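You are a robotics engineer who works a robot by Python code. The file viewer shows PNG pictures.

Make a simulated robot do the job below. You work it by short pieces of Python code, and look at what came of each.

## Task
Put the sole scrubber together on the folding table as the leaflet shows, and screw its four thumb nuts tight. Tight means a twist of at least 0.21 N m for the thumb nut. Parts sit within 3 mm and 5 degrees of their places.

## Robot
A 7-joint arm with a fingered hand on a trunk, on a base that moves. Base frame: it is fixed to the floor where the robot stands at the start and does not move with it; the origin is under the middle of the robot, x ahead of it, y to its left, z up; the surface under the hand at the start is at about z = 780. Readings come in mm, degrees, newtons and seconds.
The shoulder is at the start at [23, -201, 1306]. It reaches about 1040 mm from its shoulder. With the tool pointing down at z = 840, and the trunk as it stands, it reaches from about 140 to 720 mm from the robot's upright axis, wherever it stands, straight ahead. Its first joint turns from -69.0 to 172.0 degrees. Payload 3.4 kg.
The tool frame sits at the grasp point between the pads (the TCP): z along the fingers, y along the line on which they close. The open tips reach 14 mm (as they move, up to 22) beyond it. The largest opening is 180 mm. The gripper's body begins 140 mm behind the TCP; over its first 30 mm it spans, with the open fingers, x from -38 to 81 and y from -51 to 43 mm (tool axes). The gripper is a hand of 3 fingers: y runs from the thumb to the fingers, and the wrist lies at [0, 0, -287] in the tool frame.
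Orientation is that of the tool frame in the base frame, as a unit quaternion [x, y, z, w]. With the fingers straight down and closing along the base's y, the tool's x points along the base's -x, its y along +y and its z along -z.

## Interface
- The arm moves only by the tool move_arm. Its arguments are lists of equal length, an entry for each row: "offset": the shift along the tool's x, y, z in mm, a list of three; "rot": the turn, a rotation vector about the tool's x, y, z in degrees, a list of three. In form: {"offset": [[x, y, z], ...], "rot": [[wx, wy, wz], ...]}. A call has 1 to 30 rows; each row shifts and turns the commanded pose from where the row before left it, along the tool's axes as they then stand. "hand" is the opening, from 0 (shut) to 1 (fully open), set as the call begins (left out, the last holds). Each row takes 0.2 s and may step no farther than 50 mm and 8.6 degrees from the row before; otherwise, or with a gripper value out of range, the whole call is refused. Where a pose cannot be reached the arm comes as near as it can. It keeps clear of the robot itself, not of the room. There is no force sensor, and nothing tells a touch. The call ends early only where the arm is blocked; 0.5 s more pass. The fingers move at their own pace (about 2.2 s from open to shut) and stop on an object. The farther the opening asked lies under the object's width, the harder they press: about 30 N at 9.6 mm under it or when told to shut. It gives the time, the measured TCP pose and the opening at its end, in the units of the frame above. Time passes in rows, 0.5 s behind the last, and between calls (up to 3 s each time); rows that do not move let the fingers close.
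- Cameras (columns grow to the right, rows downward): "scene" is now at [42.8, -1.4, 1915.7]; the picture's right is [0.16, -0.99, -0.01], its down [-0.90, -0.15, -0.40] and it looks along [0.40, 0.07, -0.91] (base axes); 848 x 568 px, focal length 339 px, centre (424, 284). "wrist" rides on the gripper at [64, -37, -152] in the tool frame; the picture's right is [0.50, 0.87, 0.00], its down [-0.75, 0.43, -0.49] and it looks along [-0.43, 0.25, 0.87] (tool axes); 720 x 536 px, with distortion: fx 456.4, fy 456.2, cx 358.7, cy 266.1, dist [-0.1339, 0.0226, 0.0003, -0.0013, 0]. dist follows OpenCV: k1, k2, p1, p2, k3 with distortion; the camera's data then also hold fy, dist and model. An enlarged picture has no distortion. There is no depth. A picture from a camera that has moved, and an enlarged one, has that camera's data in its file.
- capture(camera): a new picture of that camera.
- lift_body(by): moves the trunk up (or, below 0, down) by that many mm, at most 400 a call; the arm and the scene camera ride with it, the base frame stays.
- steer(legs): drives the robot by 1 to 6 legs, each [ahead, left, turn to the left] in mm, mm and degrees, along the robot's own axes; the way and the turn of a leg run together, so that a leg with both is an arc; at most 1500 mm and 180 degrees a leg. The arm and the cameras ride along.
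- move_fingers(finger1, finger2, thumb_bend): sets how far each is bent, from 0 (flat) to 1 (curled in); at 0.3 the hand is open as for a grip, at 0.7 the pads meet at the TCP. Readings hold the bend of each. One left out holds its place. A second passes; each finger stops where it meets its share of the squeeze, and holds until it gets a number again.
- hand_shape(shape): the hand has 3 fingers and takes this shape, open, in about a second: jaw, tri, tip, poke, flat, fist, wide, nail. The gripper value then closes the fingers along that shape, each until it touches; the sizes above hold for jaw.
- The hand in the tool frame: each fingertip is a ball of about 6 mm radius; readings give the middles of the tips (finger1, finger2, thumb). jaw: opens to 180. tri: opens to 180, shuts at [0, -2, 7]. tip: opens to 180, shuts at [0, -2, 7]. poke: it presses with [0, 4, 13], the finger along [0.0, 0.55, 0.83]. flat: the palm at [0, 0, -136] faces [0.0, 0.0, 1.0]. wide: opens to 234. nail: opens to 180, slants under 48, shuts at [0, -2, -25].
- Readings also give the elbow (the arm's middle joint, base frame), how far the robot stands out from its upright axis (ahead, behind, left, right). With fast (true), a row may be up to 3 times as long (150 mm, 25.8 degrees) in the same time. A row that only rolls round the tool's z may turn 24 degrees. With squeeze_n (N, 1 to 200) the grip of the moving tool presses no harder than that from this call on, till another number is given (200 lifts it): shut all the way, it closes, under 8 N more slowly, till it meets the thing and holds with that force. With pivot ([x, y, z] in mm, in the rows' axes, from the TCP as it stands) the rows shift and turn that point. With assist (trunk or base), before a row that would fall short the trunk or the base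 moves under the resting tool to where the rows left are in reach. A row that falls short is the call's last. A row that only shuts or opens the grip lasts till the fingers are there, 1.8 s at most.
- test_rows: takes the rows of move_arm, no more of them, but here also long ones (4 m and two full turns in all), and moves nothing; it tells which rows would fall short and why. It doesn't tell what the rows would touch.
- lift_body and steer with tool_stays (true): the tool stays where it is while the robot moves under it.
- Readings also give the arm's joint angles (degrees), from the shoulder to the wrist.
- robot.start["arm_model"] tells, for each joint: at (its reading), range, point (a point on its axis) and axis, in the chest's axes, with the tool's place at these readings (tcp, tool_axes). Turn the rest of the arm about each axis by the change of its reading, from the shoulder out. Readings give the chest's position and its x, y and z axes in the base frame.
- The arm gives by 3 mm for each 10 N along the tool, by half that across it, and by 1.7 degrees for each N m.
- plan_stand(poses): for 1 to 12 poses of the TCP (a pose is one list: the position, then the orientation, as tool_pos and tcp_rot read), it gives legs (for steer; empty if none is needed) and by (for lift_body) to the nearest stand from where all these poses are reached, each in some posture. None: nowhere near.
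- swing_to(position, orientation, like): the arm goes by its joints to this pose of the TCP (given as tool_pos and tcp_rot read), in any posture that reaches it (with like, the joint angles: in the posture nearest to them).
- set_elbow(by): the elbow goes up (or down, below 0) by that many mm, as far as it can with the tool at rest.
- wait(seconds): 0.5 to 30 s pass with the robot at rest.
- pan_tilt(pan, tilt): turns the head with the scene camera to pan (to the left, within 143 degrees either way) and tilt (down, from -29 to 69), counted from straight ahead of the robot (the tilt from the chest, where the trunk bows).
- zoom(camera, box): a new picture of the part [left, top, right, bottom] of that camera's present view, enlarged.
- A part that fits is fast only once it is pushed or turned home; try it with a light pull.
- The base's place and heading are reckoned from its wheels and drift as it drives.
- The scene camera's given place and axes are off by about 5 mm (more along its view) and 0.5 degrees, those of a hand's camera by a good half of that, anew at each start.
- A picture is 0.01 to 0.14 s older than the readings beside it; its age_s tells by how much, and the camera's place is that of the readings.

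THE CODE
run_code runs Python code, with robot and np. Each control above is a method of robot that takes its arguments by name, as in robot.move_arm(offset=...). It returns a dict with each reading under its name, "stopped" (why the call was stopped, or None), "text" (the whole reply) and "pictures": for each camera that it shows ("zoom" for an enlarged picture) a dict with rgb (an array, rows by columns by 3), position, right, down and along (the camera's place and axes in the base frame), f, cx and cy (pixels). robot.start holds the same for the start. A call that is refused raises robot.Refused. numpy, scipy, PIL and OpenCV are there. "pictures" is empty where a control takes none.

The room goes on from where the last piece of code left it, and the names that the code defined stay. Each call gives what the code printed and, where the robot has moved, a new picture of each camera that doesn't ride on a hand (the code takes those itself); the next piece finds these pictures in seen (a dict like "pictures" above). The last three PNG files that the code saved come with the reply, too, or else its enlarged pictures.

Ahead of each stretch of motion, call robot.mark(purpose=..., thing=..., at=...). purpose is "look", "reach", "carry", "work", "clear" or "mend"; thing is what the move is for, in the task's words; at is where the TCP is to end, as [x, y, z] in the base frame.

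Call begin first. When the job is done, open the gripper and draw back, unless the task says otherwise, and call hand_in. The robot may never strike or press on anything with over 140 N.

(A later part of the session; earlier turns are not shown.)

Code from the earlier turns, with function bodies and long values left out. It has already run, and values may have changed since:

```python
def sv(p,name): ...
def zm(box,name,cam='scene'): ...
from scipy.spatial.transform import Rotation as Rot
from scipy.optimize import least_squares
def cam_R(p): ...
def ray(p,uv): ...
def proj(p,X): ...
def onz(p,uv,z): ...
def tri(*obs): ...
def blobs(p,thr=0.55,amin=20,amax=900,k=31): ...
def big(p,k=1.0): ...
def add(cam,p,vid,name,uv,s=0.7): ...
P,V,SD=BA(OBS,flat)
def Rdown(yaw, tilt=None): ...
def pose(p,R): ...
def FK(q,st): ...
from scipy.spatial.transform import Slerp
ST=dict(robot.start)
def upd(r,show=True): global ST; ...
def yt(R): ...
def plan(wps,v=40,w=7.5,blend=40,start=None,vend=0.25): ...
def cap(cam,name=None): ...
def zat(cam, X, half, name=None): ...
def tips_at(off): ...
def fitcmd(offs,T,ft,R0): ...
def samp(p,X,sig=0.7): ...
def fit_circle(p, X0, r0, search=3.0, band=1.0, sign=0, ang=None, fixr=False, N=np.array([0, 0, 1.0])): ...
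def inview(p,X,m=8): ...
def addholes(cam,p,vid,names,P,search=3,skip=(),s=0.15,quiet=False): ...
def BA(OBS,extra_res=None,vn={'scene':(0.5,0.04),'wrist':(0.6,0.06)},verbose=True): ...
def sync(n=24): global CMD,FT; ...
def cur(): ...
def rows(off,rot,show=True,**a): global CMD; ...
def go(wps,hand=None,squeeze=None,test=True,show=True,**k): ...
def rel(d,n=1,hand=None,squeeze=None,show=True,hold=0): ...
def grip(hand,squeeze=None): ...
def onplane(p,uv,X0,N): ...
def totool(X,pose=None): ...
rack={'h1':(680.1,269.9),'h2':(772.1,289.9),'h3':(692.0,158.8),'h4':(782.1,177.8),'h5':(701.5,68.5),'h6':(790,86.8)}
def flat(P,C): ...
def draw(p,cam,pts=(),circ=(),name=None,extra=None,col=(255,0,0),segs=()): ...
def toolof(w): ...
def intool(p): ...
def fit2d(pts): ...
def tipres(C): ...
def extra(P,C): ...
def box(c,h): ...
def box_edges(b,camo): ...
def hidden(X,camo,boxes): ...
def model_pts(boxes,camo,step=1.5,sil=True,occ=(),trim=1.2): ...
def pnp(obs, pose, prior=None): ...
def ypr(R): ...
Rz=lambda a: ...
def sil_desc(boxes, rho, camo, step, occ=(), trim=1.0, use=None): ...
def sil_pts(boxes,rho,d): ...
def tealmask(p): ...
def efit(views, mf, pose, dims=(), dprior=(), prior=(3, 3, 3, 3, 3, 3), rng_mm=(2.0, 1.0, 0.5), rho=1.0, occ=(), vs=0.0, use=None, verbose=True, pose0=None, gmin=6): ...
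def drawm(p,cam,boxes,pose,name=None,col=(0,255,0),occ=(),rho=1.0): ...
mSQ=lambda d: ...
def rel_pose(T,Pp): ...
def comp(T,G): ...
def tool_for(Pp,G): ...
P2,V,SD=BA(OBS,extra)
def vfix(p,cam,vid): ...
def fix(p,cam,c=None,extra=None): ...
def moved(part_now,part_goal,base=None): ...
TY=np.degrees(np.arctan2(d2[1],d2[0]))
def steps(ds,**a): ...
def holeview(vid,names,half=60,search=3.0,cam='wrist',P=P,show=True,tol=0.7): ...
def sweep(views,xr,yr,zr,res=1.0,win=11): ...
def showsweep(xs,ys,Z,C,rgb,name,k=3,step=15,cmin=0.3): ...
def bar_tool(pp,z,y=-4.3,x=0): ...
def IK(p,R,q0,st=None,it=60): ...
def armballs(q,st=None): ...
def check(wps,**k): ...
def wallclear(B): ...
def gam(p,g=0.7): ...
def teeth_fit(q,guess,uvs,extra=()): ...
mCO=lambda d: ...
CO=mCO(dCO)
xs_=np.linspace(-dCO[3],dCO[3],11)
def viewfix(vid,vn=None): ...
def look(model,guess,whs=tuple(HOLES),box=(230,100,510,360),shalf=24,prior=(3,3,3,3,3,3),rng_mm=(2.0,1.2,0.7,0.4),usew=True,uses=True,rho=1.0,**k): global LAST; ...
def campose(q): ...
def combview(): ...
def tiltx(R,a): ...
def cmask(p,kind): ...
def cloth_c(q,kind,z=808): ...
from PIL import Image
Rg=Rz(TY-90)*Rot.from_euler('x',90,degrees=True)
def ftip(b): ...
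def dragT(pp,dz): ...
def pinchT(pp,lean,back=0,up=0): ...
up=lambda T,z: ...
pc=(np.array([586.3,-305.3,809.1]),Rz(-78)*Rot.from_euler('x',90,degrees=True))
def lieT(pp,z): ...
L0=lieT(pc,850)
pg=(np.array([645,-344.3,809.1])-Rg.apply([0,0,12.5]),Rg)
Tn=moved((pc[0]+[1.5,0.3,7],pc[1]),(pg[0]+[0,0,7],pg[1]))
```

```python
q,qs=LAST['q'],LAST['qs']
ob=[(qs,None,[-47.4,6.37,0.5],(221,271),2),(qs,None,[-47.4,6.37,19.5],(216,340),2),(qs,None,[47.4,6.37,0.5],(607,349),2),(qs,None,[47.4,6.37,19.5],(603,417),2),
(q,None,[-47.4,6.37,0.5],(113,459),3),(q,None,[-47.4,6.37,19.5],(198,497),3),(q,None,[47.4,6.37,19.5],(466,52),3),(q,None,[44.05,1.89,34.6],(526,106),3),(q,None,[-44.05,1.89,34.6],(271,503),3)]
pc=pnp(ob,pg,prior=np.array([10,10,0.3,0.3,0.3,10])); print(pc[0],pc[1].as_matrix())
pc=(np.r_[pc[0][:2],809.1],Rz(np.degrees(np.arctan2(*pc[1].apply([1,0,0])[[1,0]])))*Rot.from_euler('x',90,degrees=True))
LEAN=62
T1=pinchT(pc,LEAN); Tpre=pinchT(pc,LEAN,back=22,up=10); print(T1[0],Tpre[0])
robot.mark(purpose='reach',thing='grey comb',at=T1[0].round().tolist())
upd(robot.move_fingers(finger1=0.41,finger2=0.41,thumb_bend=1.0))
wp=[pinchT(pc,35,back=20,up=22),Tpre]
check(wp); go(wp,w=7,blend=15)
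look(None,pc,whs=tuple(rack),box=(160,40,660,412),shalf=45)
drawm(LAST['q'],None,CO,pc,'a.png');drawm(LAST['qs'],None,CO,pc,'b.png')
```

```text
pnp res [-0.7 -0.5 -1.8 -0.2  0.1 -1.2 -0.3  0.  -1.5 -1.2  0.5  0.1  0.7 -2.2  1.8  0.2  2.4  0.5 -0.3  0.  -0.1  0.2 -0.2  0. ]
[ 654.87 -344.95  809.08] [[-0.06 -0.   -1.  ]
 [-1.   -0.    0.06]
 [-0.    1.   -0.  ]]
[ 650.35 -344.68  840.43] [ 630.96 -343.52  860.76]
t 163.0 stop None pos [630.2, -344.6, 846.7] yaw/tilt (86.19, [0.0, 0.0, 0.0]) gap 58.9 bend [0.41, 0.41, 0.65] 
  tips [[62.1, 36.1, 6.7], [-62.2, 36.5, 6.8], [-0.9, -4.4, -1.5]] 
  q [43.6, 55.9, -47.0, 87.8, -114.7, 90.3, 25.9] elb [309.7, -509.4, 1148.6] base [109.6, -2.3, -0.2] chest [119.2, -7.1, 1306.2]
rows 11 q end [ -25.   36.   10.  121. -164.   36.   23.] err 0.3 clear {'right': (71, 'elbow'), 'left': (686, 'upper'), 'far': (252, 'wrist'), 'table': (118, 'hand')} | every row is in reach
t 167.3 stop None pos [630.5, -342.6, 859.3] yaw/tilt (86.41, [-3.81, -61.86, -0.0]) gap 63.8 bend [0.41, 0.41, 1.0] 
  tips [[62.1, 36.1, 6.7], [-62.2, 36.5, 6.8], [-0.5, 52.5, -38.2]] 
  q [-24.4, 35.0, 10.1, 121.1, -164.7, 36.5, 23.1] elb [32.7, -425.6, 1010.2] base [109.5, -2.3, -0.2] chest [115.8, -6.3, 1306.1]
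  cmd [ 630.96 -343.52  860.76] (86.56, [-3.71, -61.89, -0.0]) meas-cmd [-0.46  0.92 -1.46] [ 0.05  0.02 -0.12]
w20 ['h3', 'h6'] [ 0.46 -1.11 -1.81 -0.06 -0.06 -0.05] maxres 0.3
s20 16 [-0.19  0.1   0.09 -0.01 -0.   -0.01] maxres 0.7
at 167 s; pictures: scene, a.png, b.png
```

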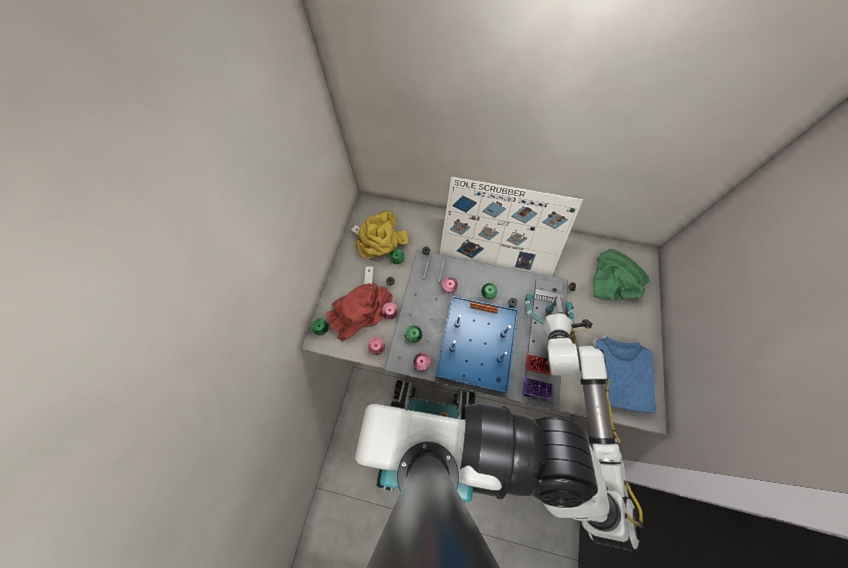

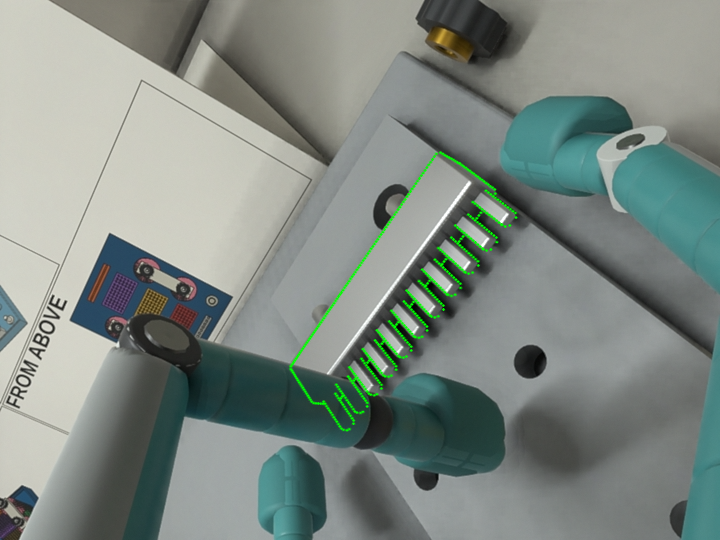

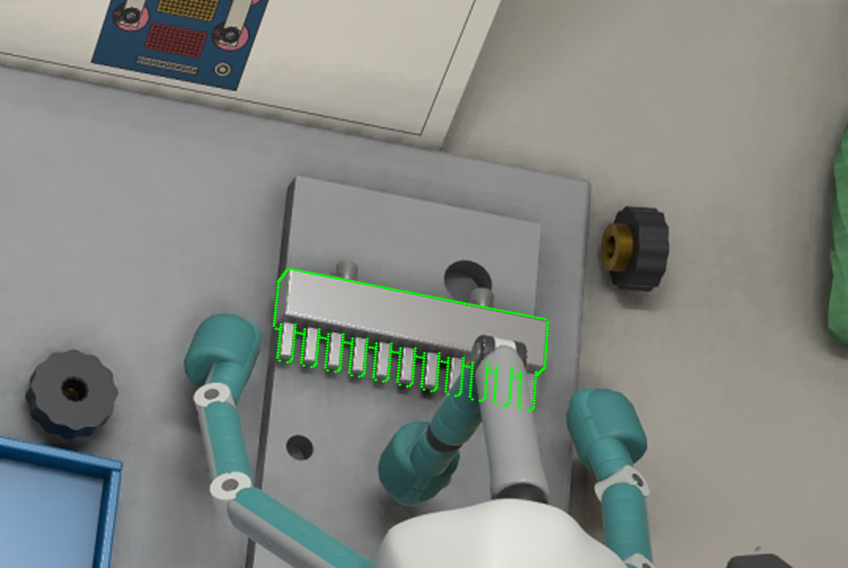

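```python
Tc=toolof(LAST['q']) if False else toolof(vfix(LAST['w'],'wrist',LAST['wv'])); print(Tc[0],Tc[0]-CMD[0], toolof(LAST['w'])[0], toolof(fix(LAST['w'],'wrist'))[0]-toolof(LAST['w'])[0])
e=toolof(LAST['w'])[0]+V[LAST['wv']][:3]-CMD[0]; print('err',e)
T1=pinchT(pc,LEAN,up=0.5)
go([(T1[0]-e+[-8,0.5,1.5],T1[1]),(T1[0]-e,T1[1])],v=12,blend=4)
look(None,pc,whs=tuple(rack),box=(160,60,660,432),shalf=36)
T=(toolof(LAST['w'])[0]+V[LAST['wv']][:3],toolof(LAST['w'])[1]); tips=np.array(ST['fingertips'])
W=[T[0]+T[1].apply(t) for t in tips]; print([pc[1].inv().apply(x-pc[0]) for x in W])
draw(LAST['q'],None,circ=[(x,6) for x in W],name='a.png');draw(LAST['qs'],None,circ=[(x,6) for x in W],name='b.png');
```

```text
[ 628.55 -340.14  864.2 ] [-2.41  3.37  3.43] [ 629.98 -339.76  858.41] [-0.67  1.62  4.95]
err [-0.52  2.65 -4.16]
t 169.6 stop None pos [649.8, -346.6, 846.9] yaw/tilt (86.41, [-3.81, -61.86, -0.0]) gap 63.8 bend [0.41, 0.41, 1.0] 
  tips [[62.1, 36.1, 6.7], [-62.2, 36.5, 6.8], [-0.5, 52.5, -38.2]] 
  q [-20.9, 29.3, 11.3, 115.5, -159.5, 34.6, 12.0] elb [44.0, -395.8, 986.7] base [109.6, -2.3, -0.2] chest [116.5, -6.1, 1306.2]
  cmd [ 650.87 -347.33  845.1 ] (86.56, [-3.71, -61.89, -0.0]) meas-cmd [-1.07  0.73  1.8 ] [ 0.05  0.02 -0.12]
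w21 ['h5', 'h6'] [ 1.13  0.33 -0.01 -0.03 -0.04 -0.05] maxres 0.3
s21 16 [-0.03 -0.02  0.22 -0.01  0.01 -0.01] maxres 0.8
[array([62.9 ,  1.73, 15.13]), array([-61.4 ,   1.23,  14.98]), array([ 0.2 ,  8.33, 62.34])]
at 170 s; pictures: scene, a.png, b.png
```

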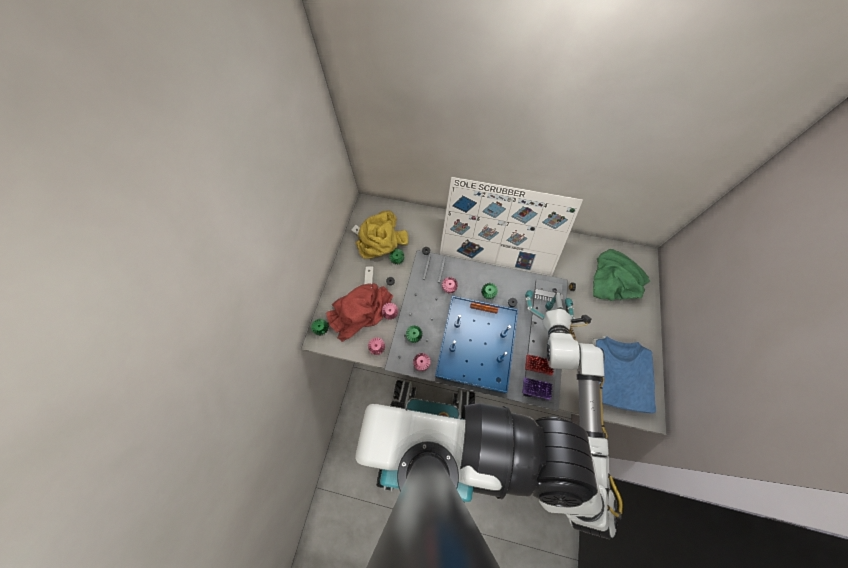

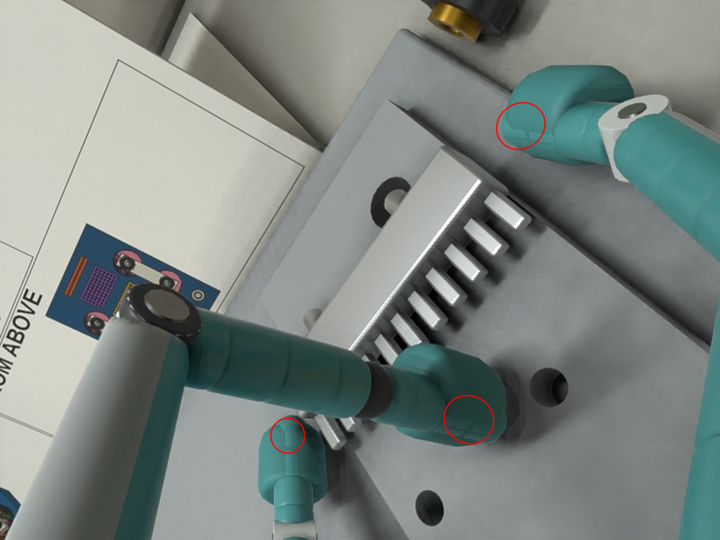

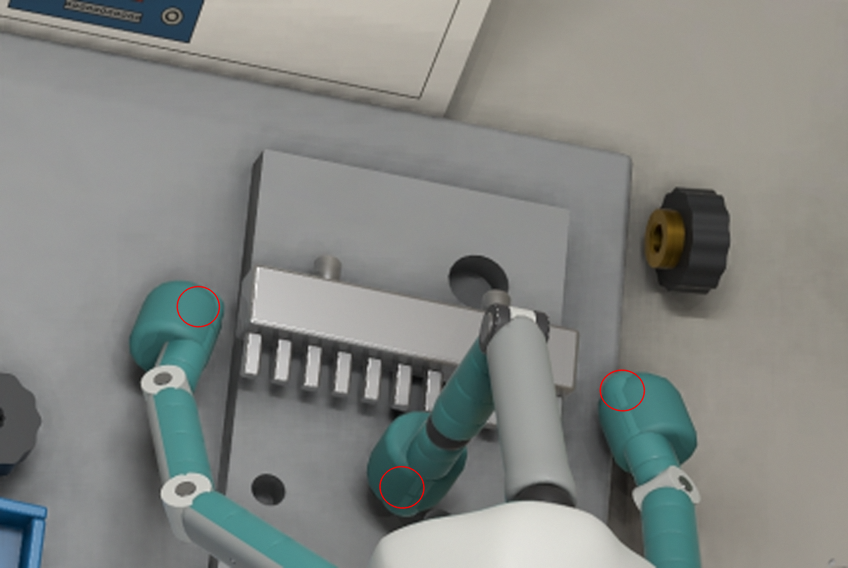

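```python
print(T[0],T[0]-CMD[0])
rel([0,0,-4.5],1)
look(None,pc,whs=tuple(rack),box=(160,60,660,432),shalf=36)
T=(toolof(LAST['w'])[0]+V[LAST['wv']][:3],toolof(LAST['w'])[1]); tips=np.array(ST['fingertips']); print(T[0],T[0]-CMD[0])
W=[T[0]+T[1].apply(t) for t in tips]; print([pc[1].inv().apply(x-pc[0]) for x in W])
im=drawm(LAST['q'],None,CO,pc); draw(dict(LAST['q'],rgb=im),None,circ=[(x,6) for x in W],name='a.png');draw(LAST['qs'],None,circ=[(x,6) for x in W],name='b.png');
```

```text
[ 650.9  -345.51  845.79] [0.03 1.83 0.69]
t 170.3 stop None pos [649.1, -346.4, 841.9] yaw/tilt (86.41, [-3.81, -61.86, -0.0]) gap 63.8 bend [0.41, 0.41, 1.0] 
  tips [[62.1, 36.1, 6.7], [-62.2, 36.5, 6.8], [-0.5, 52.5, -38.2]] 
  q [-20.9, 27.9, 11.8, 114.9, -158.6, 34.1, 9.7] elb [39.4, -387.3, 982.6] base [109.6, -2.3, -0.2] chest [116.1, -6.6, 1306.1]
  cmd [ 650.87 -347.33  840.6 ] (86.56, [-3.71, -61.89, -0.0]) meas-cmd [-1.77  0.93  1.3 ] [ 0.05  0.02 -0.12]
w22 ['h5', 'h6'] [ 0.65 -0.53 -0.34 -0.03 -0.02 -0.02] maxres 0.2
s22 16 [ 0.04 -0.03  0.06 -0.    0.01 -0.01] maxres 0.7
[ 649.16 -345.57  840.76] [-1.71  1.76  0.16]
[array([63.07, -3.31, 16.88]), array([-61.23,  -3.81,  16.63]), array([ 0.32,  3.24, 64.05])]
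at 170 s; pictures: scene, a.png, b.png
```

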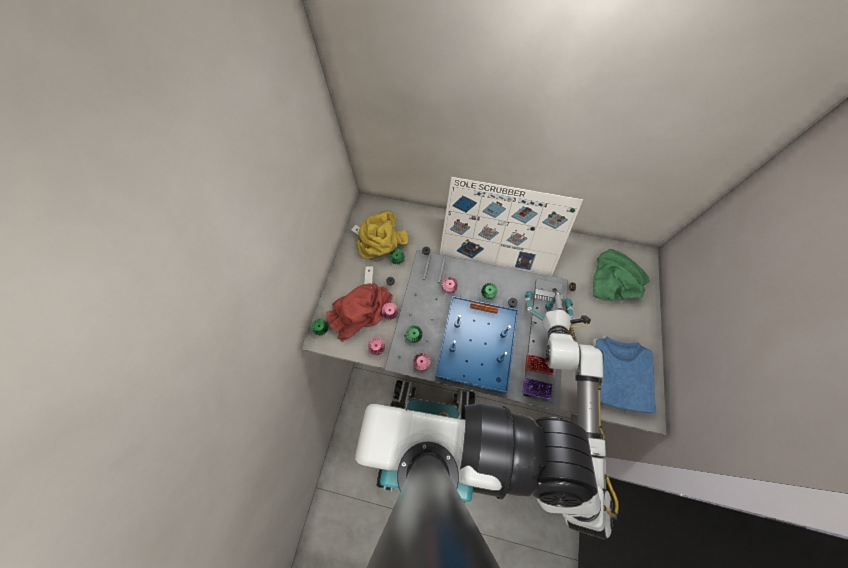

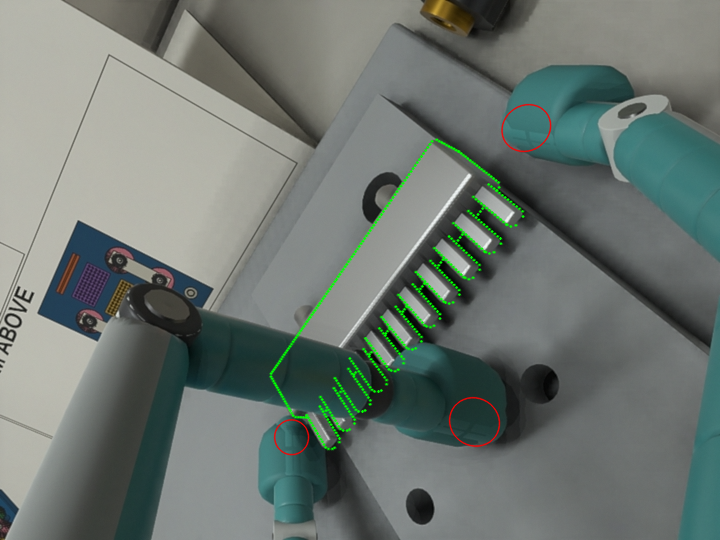

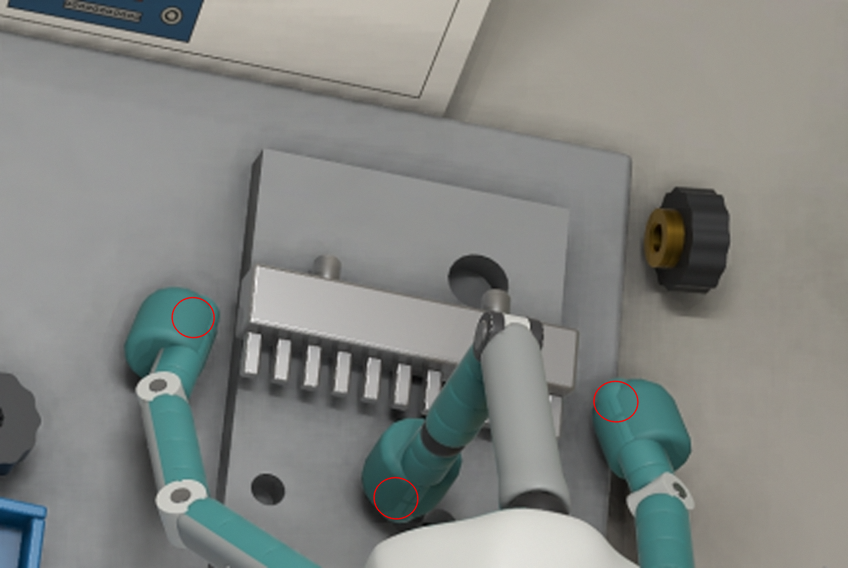

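```python
def toolfix(w,vid):
    a=fix(w,'wrist'); b=vfix(w,'wrist',vid); Ra=Rot.from_matrix(cam_R(a).T); Rb=Rot.from_matrix(cam_R(b).T); T=toolof(w); D=Rb*Ra.inv()
    return (np.array(b['position'])+D.apply(T[0]-np.array(a['position'])),D*T[1])
T=toolfix(LAST['w'],LAST['wv']); print(T[0],T[0]-CMD[0])
cl=[pc[1].inv().apply(T[0]+T[1].apply([sx*54,31.2,7])-pc[0]) for sx in(1,-1)]; print(cl)
m=(cl[0]+cl[1])/2; d=pc[1].apply(np.array([0,0.3,12])-m); print(d)
if np.linalg.norm(d)<5:
    rel(d,1,squeeze=20)
    upd(robot.move_fingers(finger1=0.48,finger2=0.48))
    robot.mark(purpose='carry',thing='grey comb',at=[356,-111,815])
    rel([0,0,15],2)
    look(None,pc,whs=tuple(rack),box=(160,60,660,432),shalf=36)
```

```text
[ 648.32 -346.02  840.86] [-2.54  1.31  0.26]
[array([55.47,  0.99, 15.14]), array([-52.53,   0.86,  14.76])]
[ 3.04  1.29 -0.63]
t 171.0 stop None pos [652.4, -344.6, 840.9] yaw/tilt (86.41, [-3.81, -61.86, -0.0]) gap 63.8 bend [0.41, 0.41, 1.0] 
  tips [[62.1, 36.1, 6.7], [-62.2, 36.5, 6.8], [-0.5, 52.5, -38.2]] 
  q [-20.3, 26.5, 12.2, 114.4, -157.8, 34.4, 7.4] elb [41.3, -379.6, 977.9] base [109.5, -2.3, -0.2] chest [116.1, -6.5, 1306.4]
  cmd [ 653.9  -346.04  839.97] (86.56, [-3.71, -61.89, -0.0]) meas-cmd [-1.5   1.44  0.93] [ 0.05  0.02 -0.12]
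t 172.2 stop None pos [652.6, -344.6, 840.7] yaw/tilt (86.5, [-3.85, -61.98, -0.0]) gap 58.8 bend [0.46, 0.47, 1.0] 
  tips [[53.2, 28.9, 7.7], [-51.0, 30.8, 6.5], [-0.5, 52.5, -38.2]] 
  q [-20.3, 26.4, 12.2, 114.3, -157.8, 34.3, 7.3] elb [43.3, -375.9, 973.8] base [109.6, -2.3, -0.2] chest [116.2, -6.6, 1306.4]
t 173.0 stop None pos [653.1, -344.8, 854.9] yaw/tilt (86.22, [-4.0, -61.78, -0.0]) gap 58.9 bend [0.46, 0.46, 1.0] 
  tips [[53.2, 28.9, 7.7], [-51.1, 31.0, 6.5], [-0.5, 52.5, -38.2]] 
  q [-19.9, 24.2, 14.5, 115.9, -155.4, 36.9, 3.2] elb [41.7, -366.8, 970.7] base [109.6, -2.3, -0.2] chest [115.3, -5.5, 1305.1]
  cmd [ 653.9  -346.04  854.97] (86.56, [-3.71, -61.89, -0.0]) meas-cmd [-0.8   1.24 -0.07] [ 0.07  0.08 -0.3 ]
w23 ['h5', 'h6'] [ 0.45 -0.16  0.17 -0.05 -0.02 -0.03] maxres 0.3
s23 15 [-0.01  0.17  0.01 -0.01  0.01 -0.  ] maxres 0.9
at 173 s; pictures: scene, a.png, b.png
```

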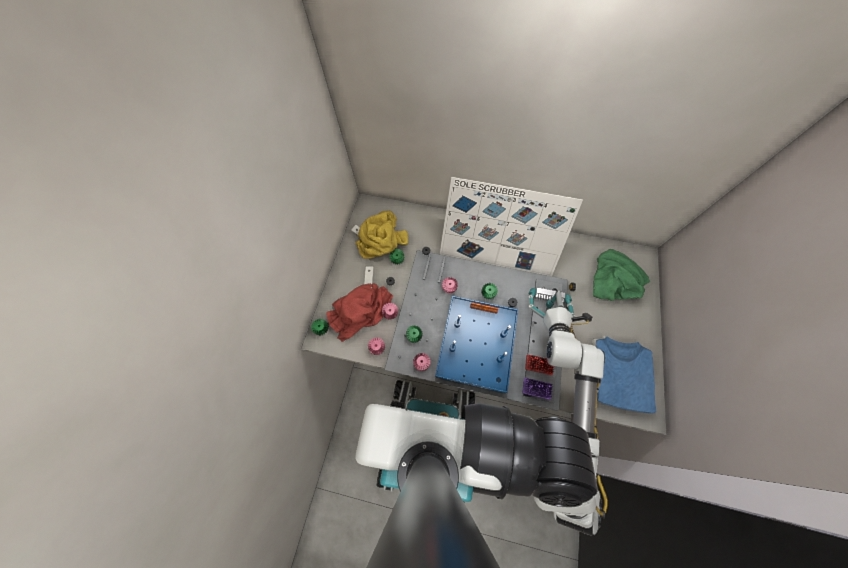

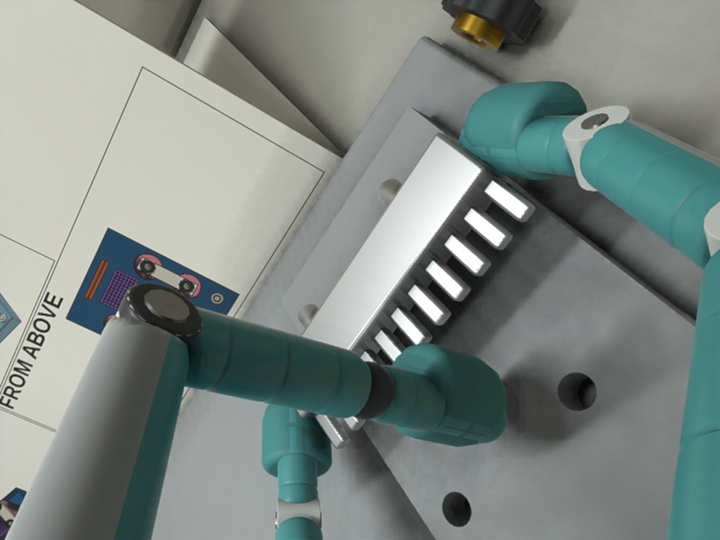

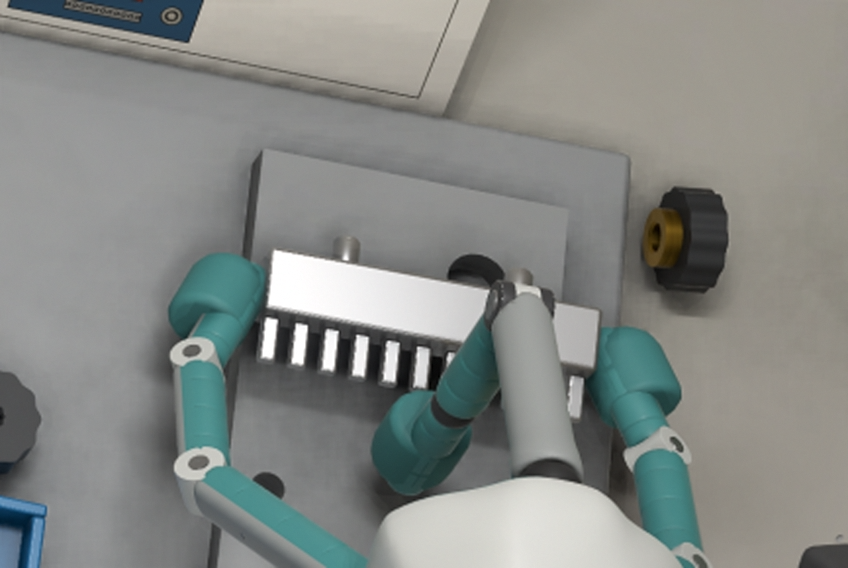

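```python
q,qs=LAST['q'],LAST['qs']
ob=[(qs,None,[-47.4,6.37,0.5],(274,251),2),(qs,None,[-47.4,6.37,19.5],(268,308),2),(qs,None,[47.4,6.37,0.5],(599,311),2),(qs,None,[47.4,6.37,19.5],(595,370),2),(qs,None,[-44.05,1.89,34.6],(267,359),2),(qs,None,[44.05,1.89,34.6],(574,416),2),
(q,None,[47.4,6.37,0.5],(438,133),2),(q,None,[47.4,6.37,19.5],(482,168),2),(q,None,[44.05,1.89,34.6],(523,213),2)]
ph=pnp(ob,(pc[0]+[0,0,15],pc[1])); print(ph[0],ph[1].as_matrix())
T=toolfix(LAST['w'],LAST['wv']); G=rel_pose(T,ph); print(G[0],G[1].as_matrix(),[G[1].inv().apply(np.array(t)-G[0]) for t in ST['fingertips']])
seatCp=((P['coL']+P['coR'])/2,Rz(TY-90))
Tf=tool_for(seatCp,G); print(Tf[0],yt(Tf[1]))
mid=Slerp([0,1],Rot.concatenate([CMD[1],Tf[1]]))
wp=[(np.array([620,-335,950.]),mid(0.3)),(np.array([470,-230,975.]),mid(0.75)),(Tf[0]+[0,0,140],Tf[1]),(Tf[0]+[0,0,22],Tf[1])]
check(wp,v=36,w=6,blend=30)
drawm(q,None,CO,ph,'a.png');drawm(qs,None,CO,ph,'b.png')
```

```text
pnp res [-1.  -1.5 -0.8 -0.7  0.1 -0.8  0.3 -0.6  1.1  1.2  0.7  1.8  0.1  0.6  0.3 -0.2  0.2  0.5]
[ 654.2  -345.74  825.09] [[-0.05 -0.01 -1.  ]
 [-1.    0.    0.05]
 [ 0.    1.   -0.01]]
[ 0.89 24.3  16.03] [[ 1.   -0.    0.01]
 [-0.01 -0.88  0.48]
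 [ 0.01 -0.48 -0.88]] [array([52.21, -0.3 , 10.06]), array([-52.11,  -1.14,  11.04]), array([-2.02,  1.03, 61.1 ])]
[ 349.8  -110.22  808.99] (85.92, [1.41, 28.4, 0.0])
rows 22 q end [  36.   41.  -61.  111. -104.  106.   66.] err 0.1 clear {'right': (144, 'elbow'), 'left': (515, 'wrist'), 'far': (354, 'wrist'), 'table': (127, 'hand')} | every row is in reach
at 173 s; pictures: scene, a.png, b.png
```

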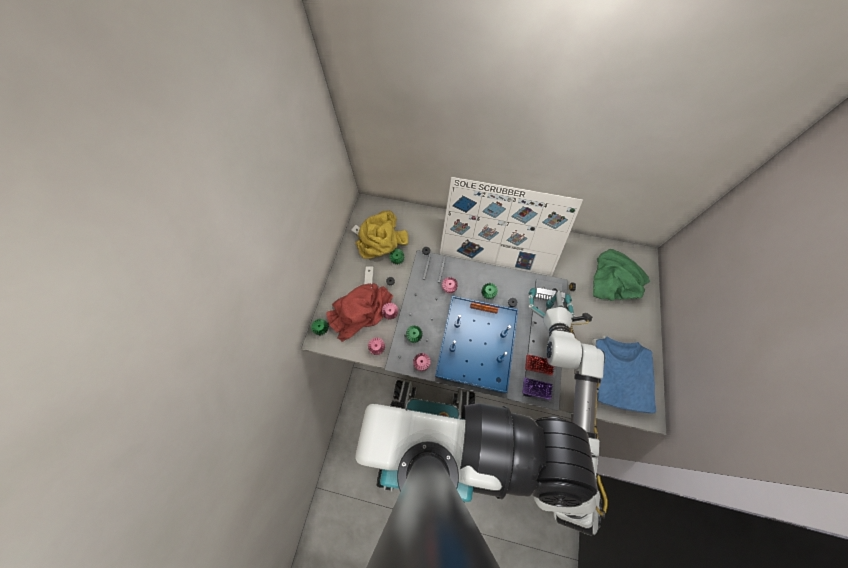

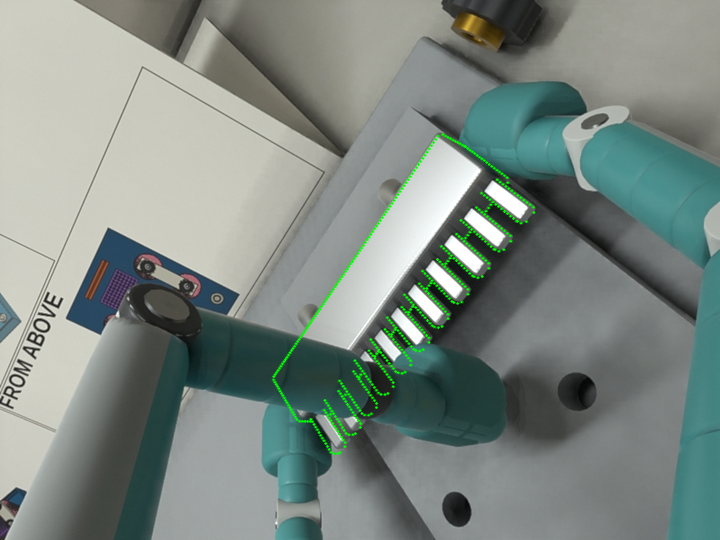

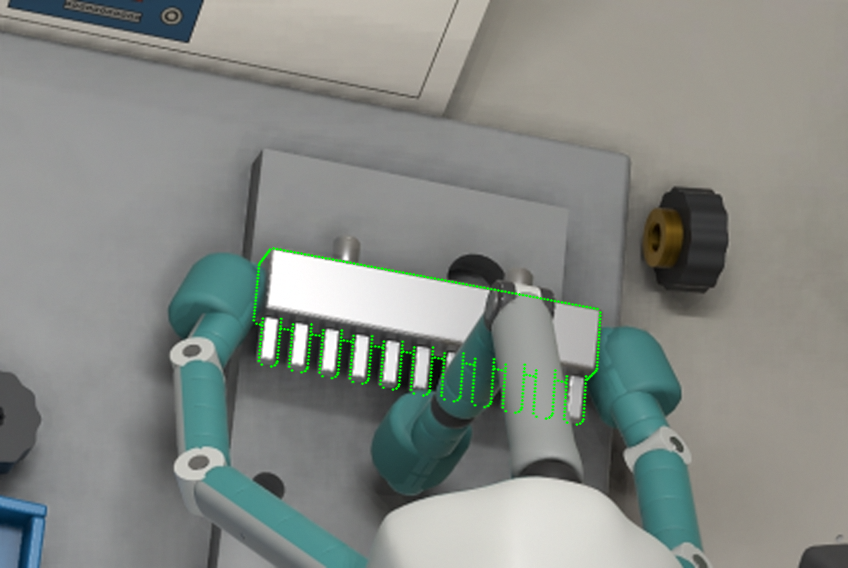

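```python
go(wp,v=36,w=6,blend=30)
gs=comp(CMD,G)
look(None,gs,box=(230,90,610,440),shalf=26)
T=toolfix(LAST['w'],LAST['wv']); gs=comp(T,G); print(T[0]-CMD[0],gs[0]-seatCp[0],ypr(gs[1]))
drawm(LAST['q'],None,CO,gs,'a.png');drawm(LAST['qs'],None,CO,gs,'b.png'); cap('wrist','c.png')
```

```text
t 178.0 stop None pos [350.1, -108.4, 831.5] yaw/tilt (85.65, [1.66, 28.52, 0.0]) gap 58.8 bend [0.46, 0.46, 1.0] 
  tips [[51.3, 28.2, 7.7], [-51.1, 31.0, 6.5], [-0.1, 54.3, -38.2]] 
  q [48.9, 44.0, -77.3, 110.1, -97.4, 95.1, 68.5] elb [362.3, -446.4, 1111.3] base [109.6, -2.3, -0.2] chest [118.6, -4.8, 1306.3]
  cmd [ 349.8  -110.22  830.99] (85.92, [1.41, 28.4, 0.0]) meas-cmd [0.3  1.82 0.51] [ 0.11  0.13 -0.3 ]
w24 ['yeL', 'yeR', 'reL', 'reR', 'coL', 'coR'] [-1.9  -0.43 -0.71 -0.    0.03 -0.08] maxres 0.6
s24 11 [-0.1  -0.12  0.06 -0.    0.   -0.01] maxres 1.1
[1.53 2.23 0.18] [ 1.53  2.36 22.23] (-93.93, [0.17, 0.1, -0.0])
at 178 s; pictures: scene, a.png, b.png, c.png
```

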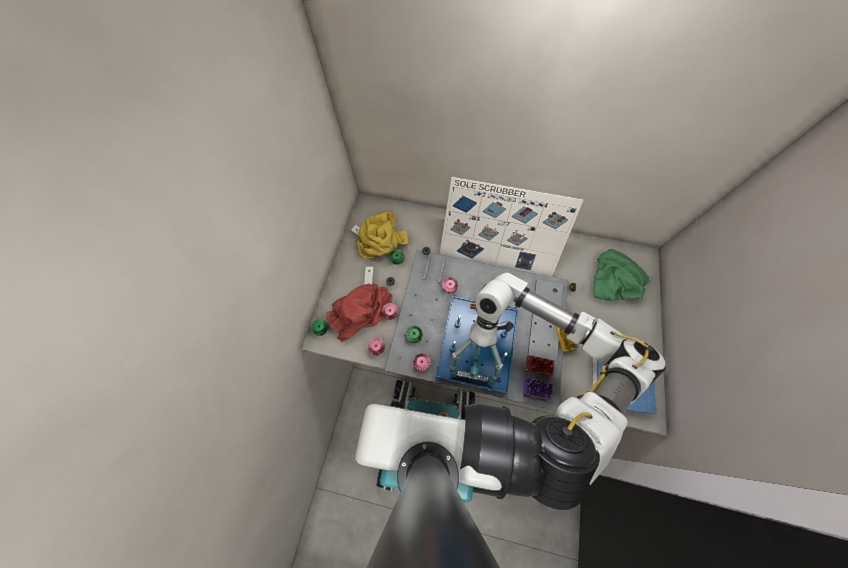

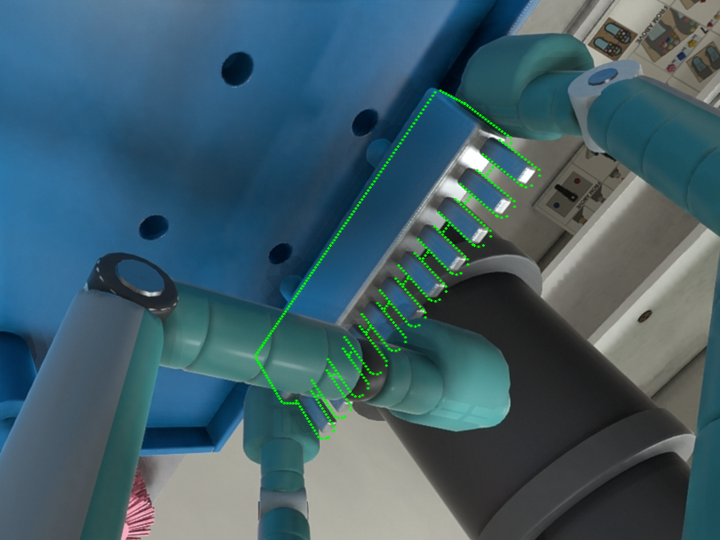

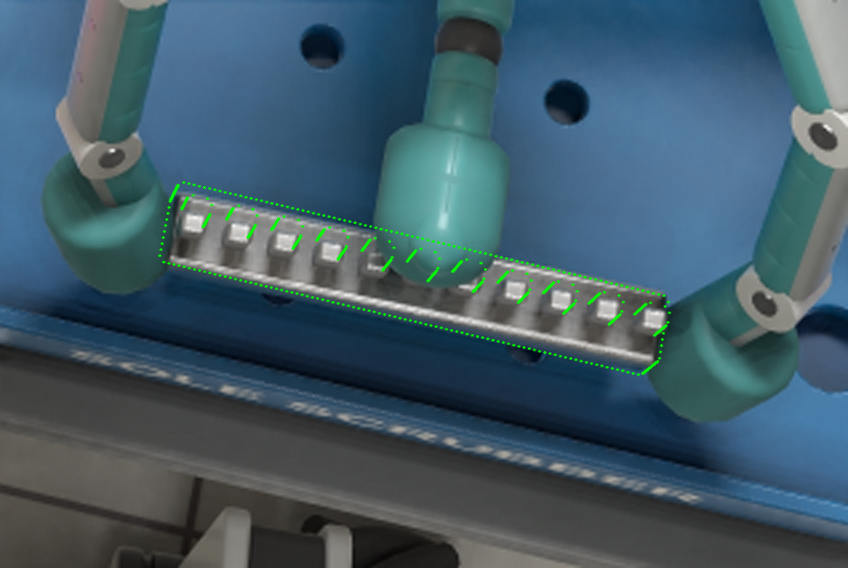

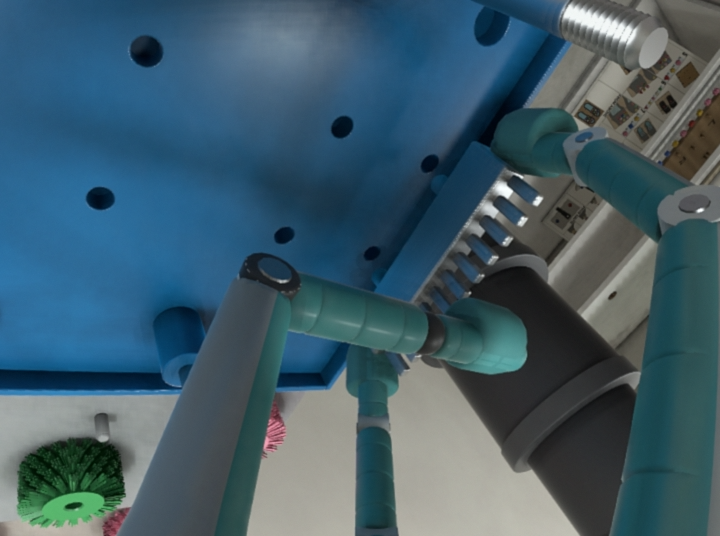

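```python
def blob(q,uv,r=7):
    g=q['rgb'].astype(float).mean(2); u,v=uv
    for _ in range(3):
        u0,v0=int(round(u)),int(round(v)); s=g[v0-r:v0+r+1,u0-r:u0+r+1]; th=(np.percentile(s,95)+np.percentile(s,20))/2; w=np.clip(s-th,0,None)>0
        vv,uu=np.mgrid[v0-r:v0+r+1,u0-r:u0+r+1]; u,v=uu[w].mean(),vv[w].mean()
    return np.array([u,v])
q,qs=LAST['q'],LAST['qs']
ob=[(qs,None,[xs_[i],0,34.6],blob(qs,uv,11),1) for i,uv in zip((0,1,2,3,7,8,9,10),[(194,223),(239,233),(284,242),(330,251),(514,289),(561,299),(607,309),(654,319)])]
ob+=[(q,None,[xs_[i],0,34.6],blob(q,uv,8),1) for i,uv in zip((10,9,8,7,6),[(527,175),(502,206),(479,235),(457,264),(436,291)])]
ob+=[(q,None,[47.6,6.1,0.3],(437,89),1.5),(qs,None,[-47.4,-5.9,19.7],(171,260),2),(qs,None,[47.4,-5.9,19.7],(654,364),2)]
ph=pnp(ob,gs); print(ph[0]-seatCp[0],ypr(ph[1]))
def pegs(ph): return [ph[0]+ph[1].apply([x,0,-8]) for x in(-25,25)]
print([a-P[k] for a,k in zip(pegs(ph),('coL','coR'))])
drawm(q,None,CO,ph,'a.png');drawm(qs,None,CO,ph,'b.png')
```

```text
pnp res [-0.1 -0.1 -0.   0.   0.1 -0.1  0.2 -0.3 -0.2 -0.1 -0.  -0.2  0.1  0.   0.2  0.2  0.6 -0.1  0.5 -0.3  0.2 -0.2 -0.2  0.2 -1.3  1.8 -2.  -1.9 -2.6
  1.4  0.5  1. ]
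[-0.84  2.18 19.36] (-92.62, [-0.51, 1.17, 0.0])
[array([-1.47,  2.11, 11.13]), array([-0.53,  2.11, 11.6 ])]
at 178 s; pictures: a.png, b.png
```

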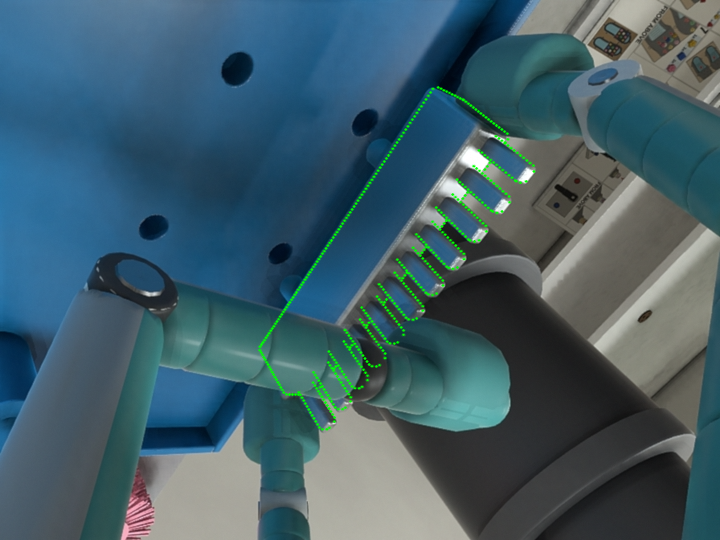

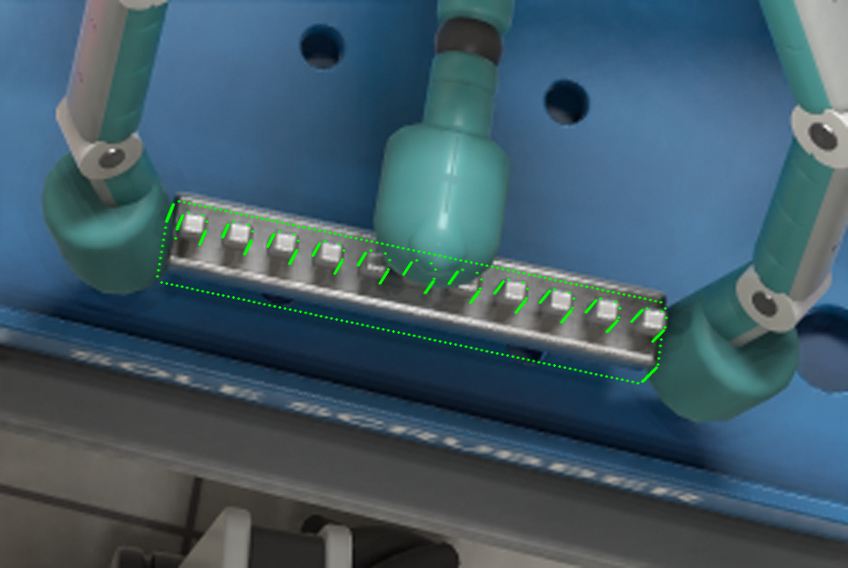

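```python
za=vfix(zm([390,125,510,215],'a.png','wrist'),'wrist',LAST['wv']); zb=vfix(zm([340,220,460,310],'b.png','wrist'),'wrist',LAST['wv'])
from PIL import ImageOps
def enh(q,name,g=0.6): Image.fromarray((255*(q['rgb']/255.)**g).astype(np.uint8)).save(name)
enh(za,'a.png'); enh(zb,'b.png')
c=qs['rgb'][150:420,140:700]; Image.fromarray((255*(c/255.)**0.7).astype(np.uint8)).resize((1120,540),Image.BICUBIC).save('c.png')
```

```text
at 178 s; pictures: a.png, b.png, c.png
```

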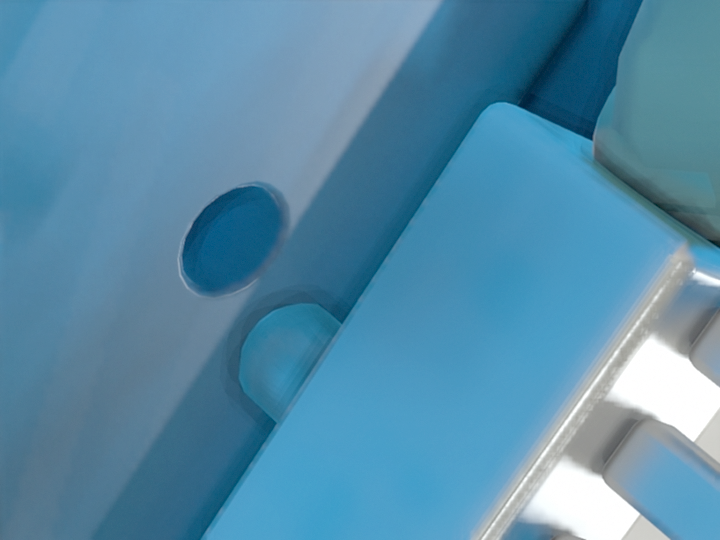

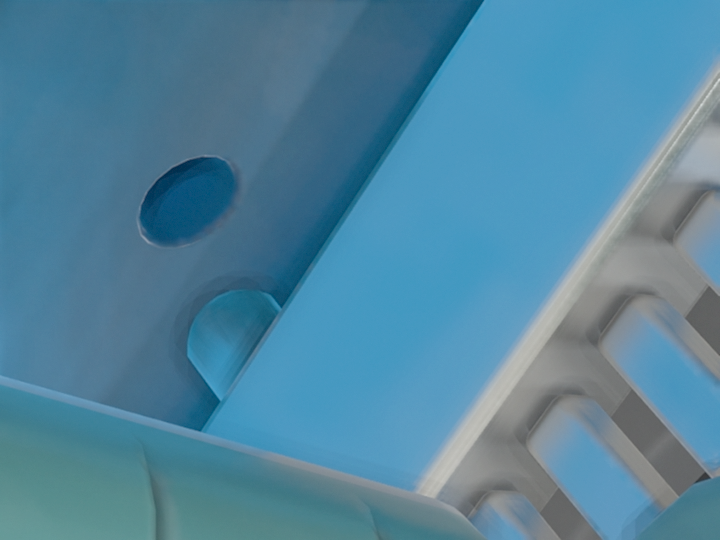

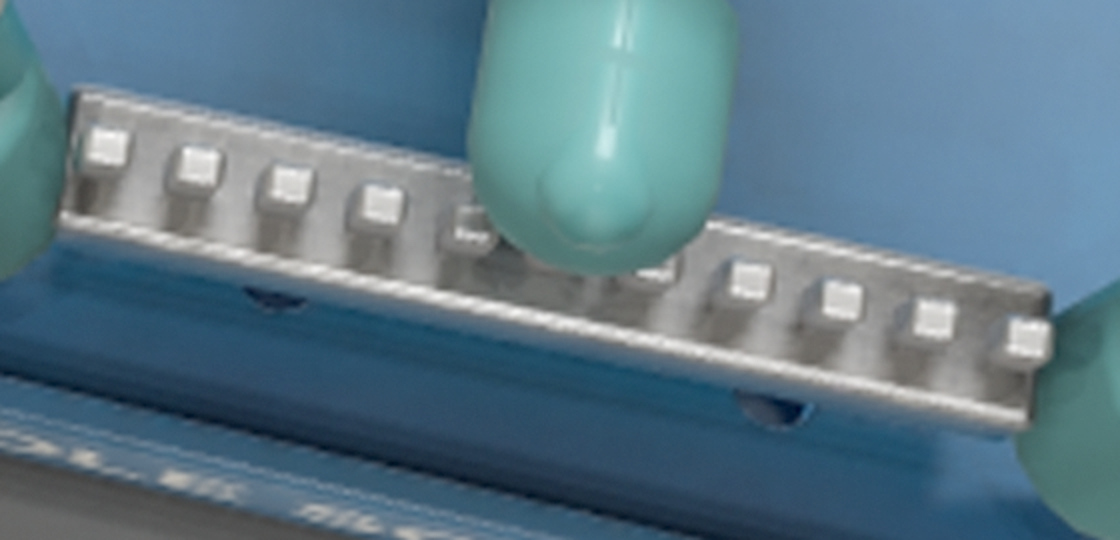

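```python
def pnl(pts,lines,pose,prior=None,show=True):
    # pts: (q,X,uv,sig); lines: (q,A,B,uv,sig) with A,B model points on the line
    def res(x):
        R=Rot.from_rotvec(x[3:6])*pose[1]; p=pose[0]+x[:3]; r=[]
        for q,X,uv,s in pts: r+=list((proj(q,p+R.apply(X))-uv)/s)
        for q,A,B,uv,s in lines:
            a,b=proj(q,p+R.apply(A)),proj(q,p+R.apply(B)); d=(b-a)/np.linalg.norm(b-a); r.append((d[0]*(uv[1]-a[1])-d[1]*(uv[0]-a[0]))/s)
        r=np.array(r); return r if prior is None else np.r_[r,x[:3]/prior[:3],np.degrees(x[3:6])/prior[3:]]
    so=least_squares(res,np.zeros(6),loss='soft_l1'); x=so.x
    if show: print('res',so.fun.round(1))
    return (pose[0]+x[:3],Rot.from_rotvec(x[3:6])*pose[1])
cc=lambda u,v:(u/2+140-0.25,v/2+150-0.25)
L=lambda y,z:([-40,y,z],[40,y,z])
lines=[(qs,*L(6.37,19.3),cc(80,87),1),(qs,*L(6.37,19.3),cc(1045,286),1),(qs,*L(-6.2,19.6),cc(62,226),1.5),(qs,*L(-6.2,19.6),cc(1025,429),1.5),(qs,*L(-6.37,0.7),cc(275,288),1.5),(qs,*L(-6.37,0.7),cc(775,396),1.5),
(za,*L(6.15,0.25),(480,117),2),(za,*L(6.15,0.25),(210,528),2),(zb,*L(6.15,0.25),(482,3),2),(zb,*L(6.15,0.25),(205,427),2),(za,*L(6.1,19.7),(683,255),4),(za,*L(6.1,19.7),(487,535),4),(zb,*L(6.1,19.7),(715,75),4),(zb,*L(6.1,19.7),(428,485),4)]
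pts=[(o[0],o[2],np.array(o[3]),o[4]*1.5) for o in ob[:13]]
ph=pnl(pts,lines,ph); print(ph[0]-seatCp[0],ypr(ph[1])); print([a-P[k] for a,k in zip(pegs(ph),('coL','coR'))])
a_=np.linspace(0,6.283,30)
def ring(pose,c,r): return pose[0]+pose[1].apply(np.array(c)+r*np.stack([np.cos(a_),np.sin(a_),0*a_],1))
sg=[ring(ph,[x,0,z],r) for x in(-25,25) for z,r in((-8,3.2),(-7.2,4))]+[ring((P[k],Rz(0)),[0,0,0],4.4) for k in('coL','coR')]
draw(za,None,segs=sg,name='a.png');draw(zb,None,segs=sg,name='b.png');drawm(qs,None,CO,ph,'c.png');
```

```text
res [ 0.1 -0.3  0.1 -0.2  0.2 -0.2  0.2 -0.4 -0.  -0.2  0.  -0.3  0.1 -0.1  0.1  0.   0.8  0.3  0.9  0.4  0.8  0.6  0.7  1.1  0.1  2.3 -2.  -3.8  1.2
  1.2 -1.6 -0.9  1.8  1.3  0.1  0.3 -0.2  0.5 -1.2 -0.2]
[ 1.12  2.52 20.09] (-92.53, [-0.0, -2.17, 0.0])
[array([ 0.91,  2.53, 12.14]), array([ 1.93,  2.52, 12.05])]
at 178 s; pictures: a.png, b.png, c.png
```

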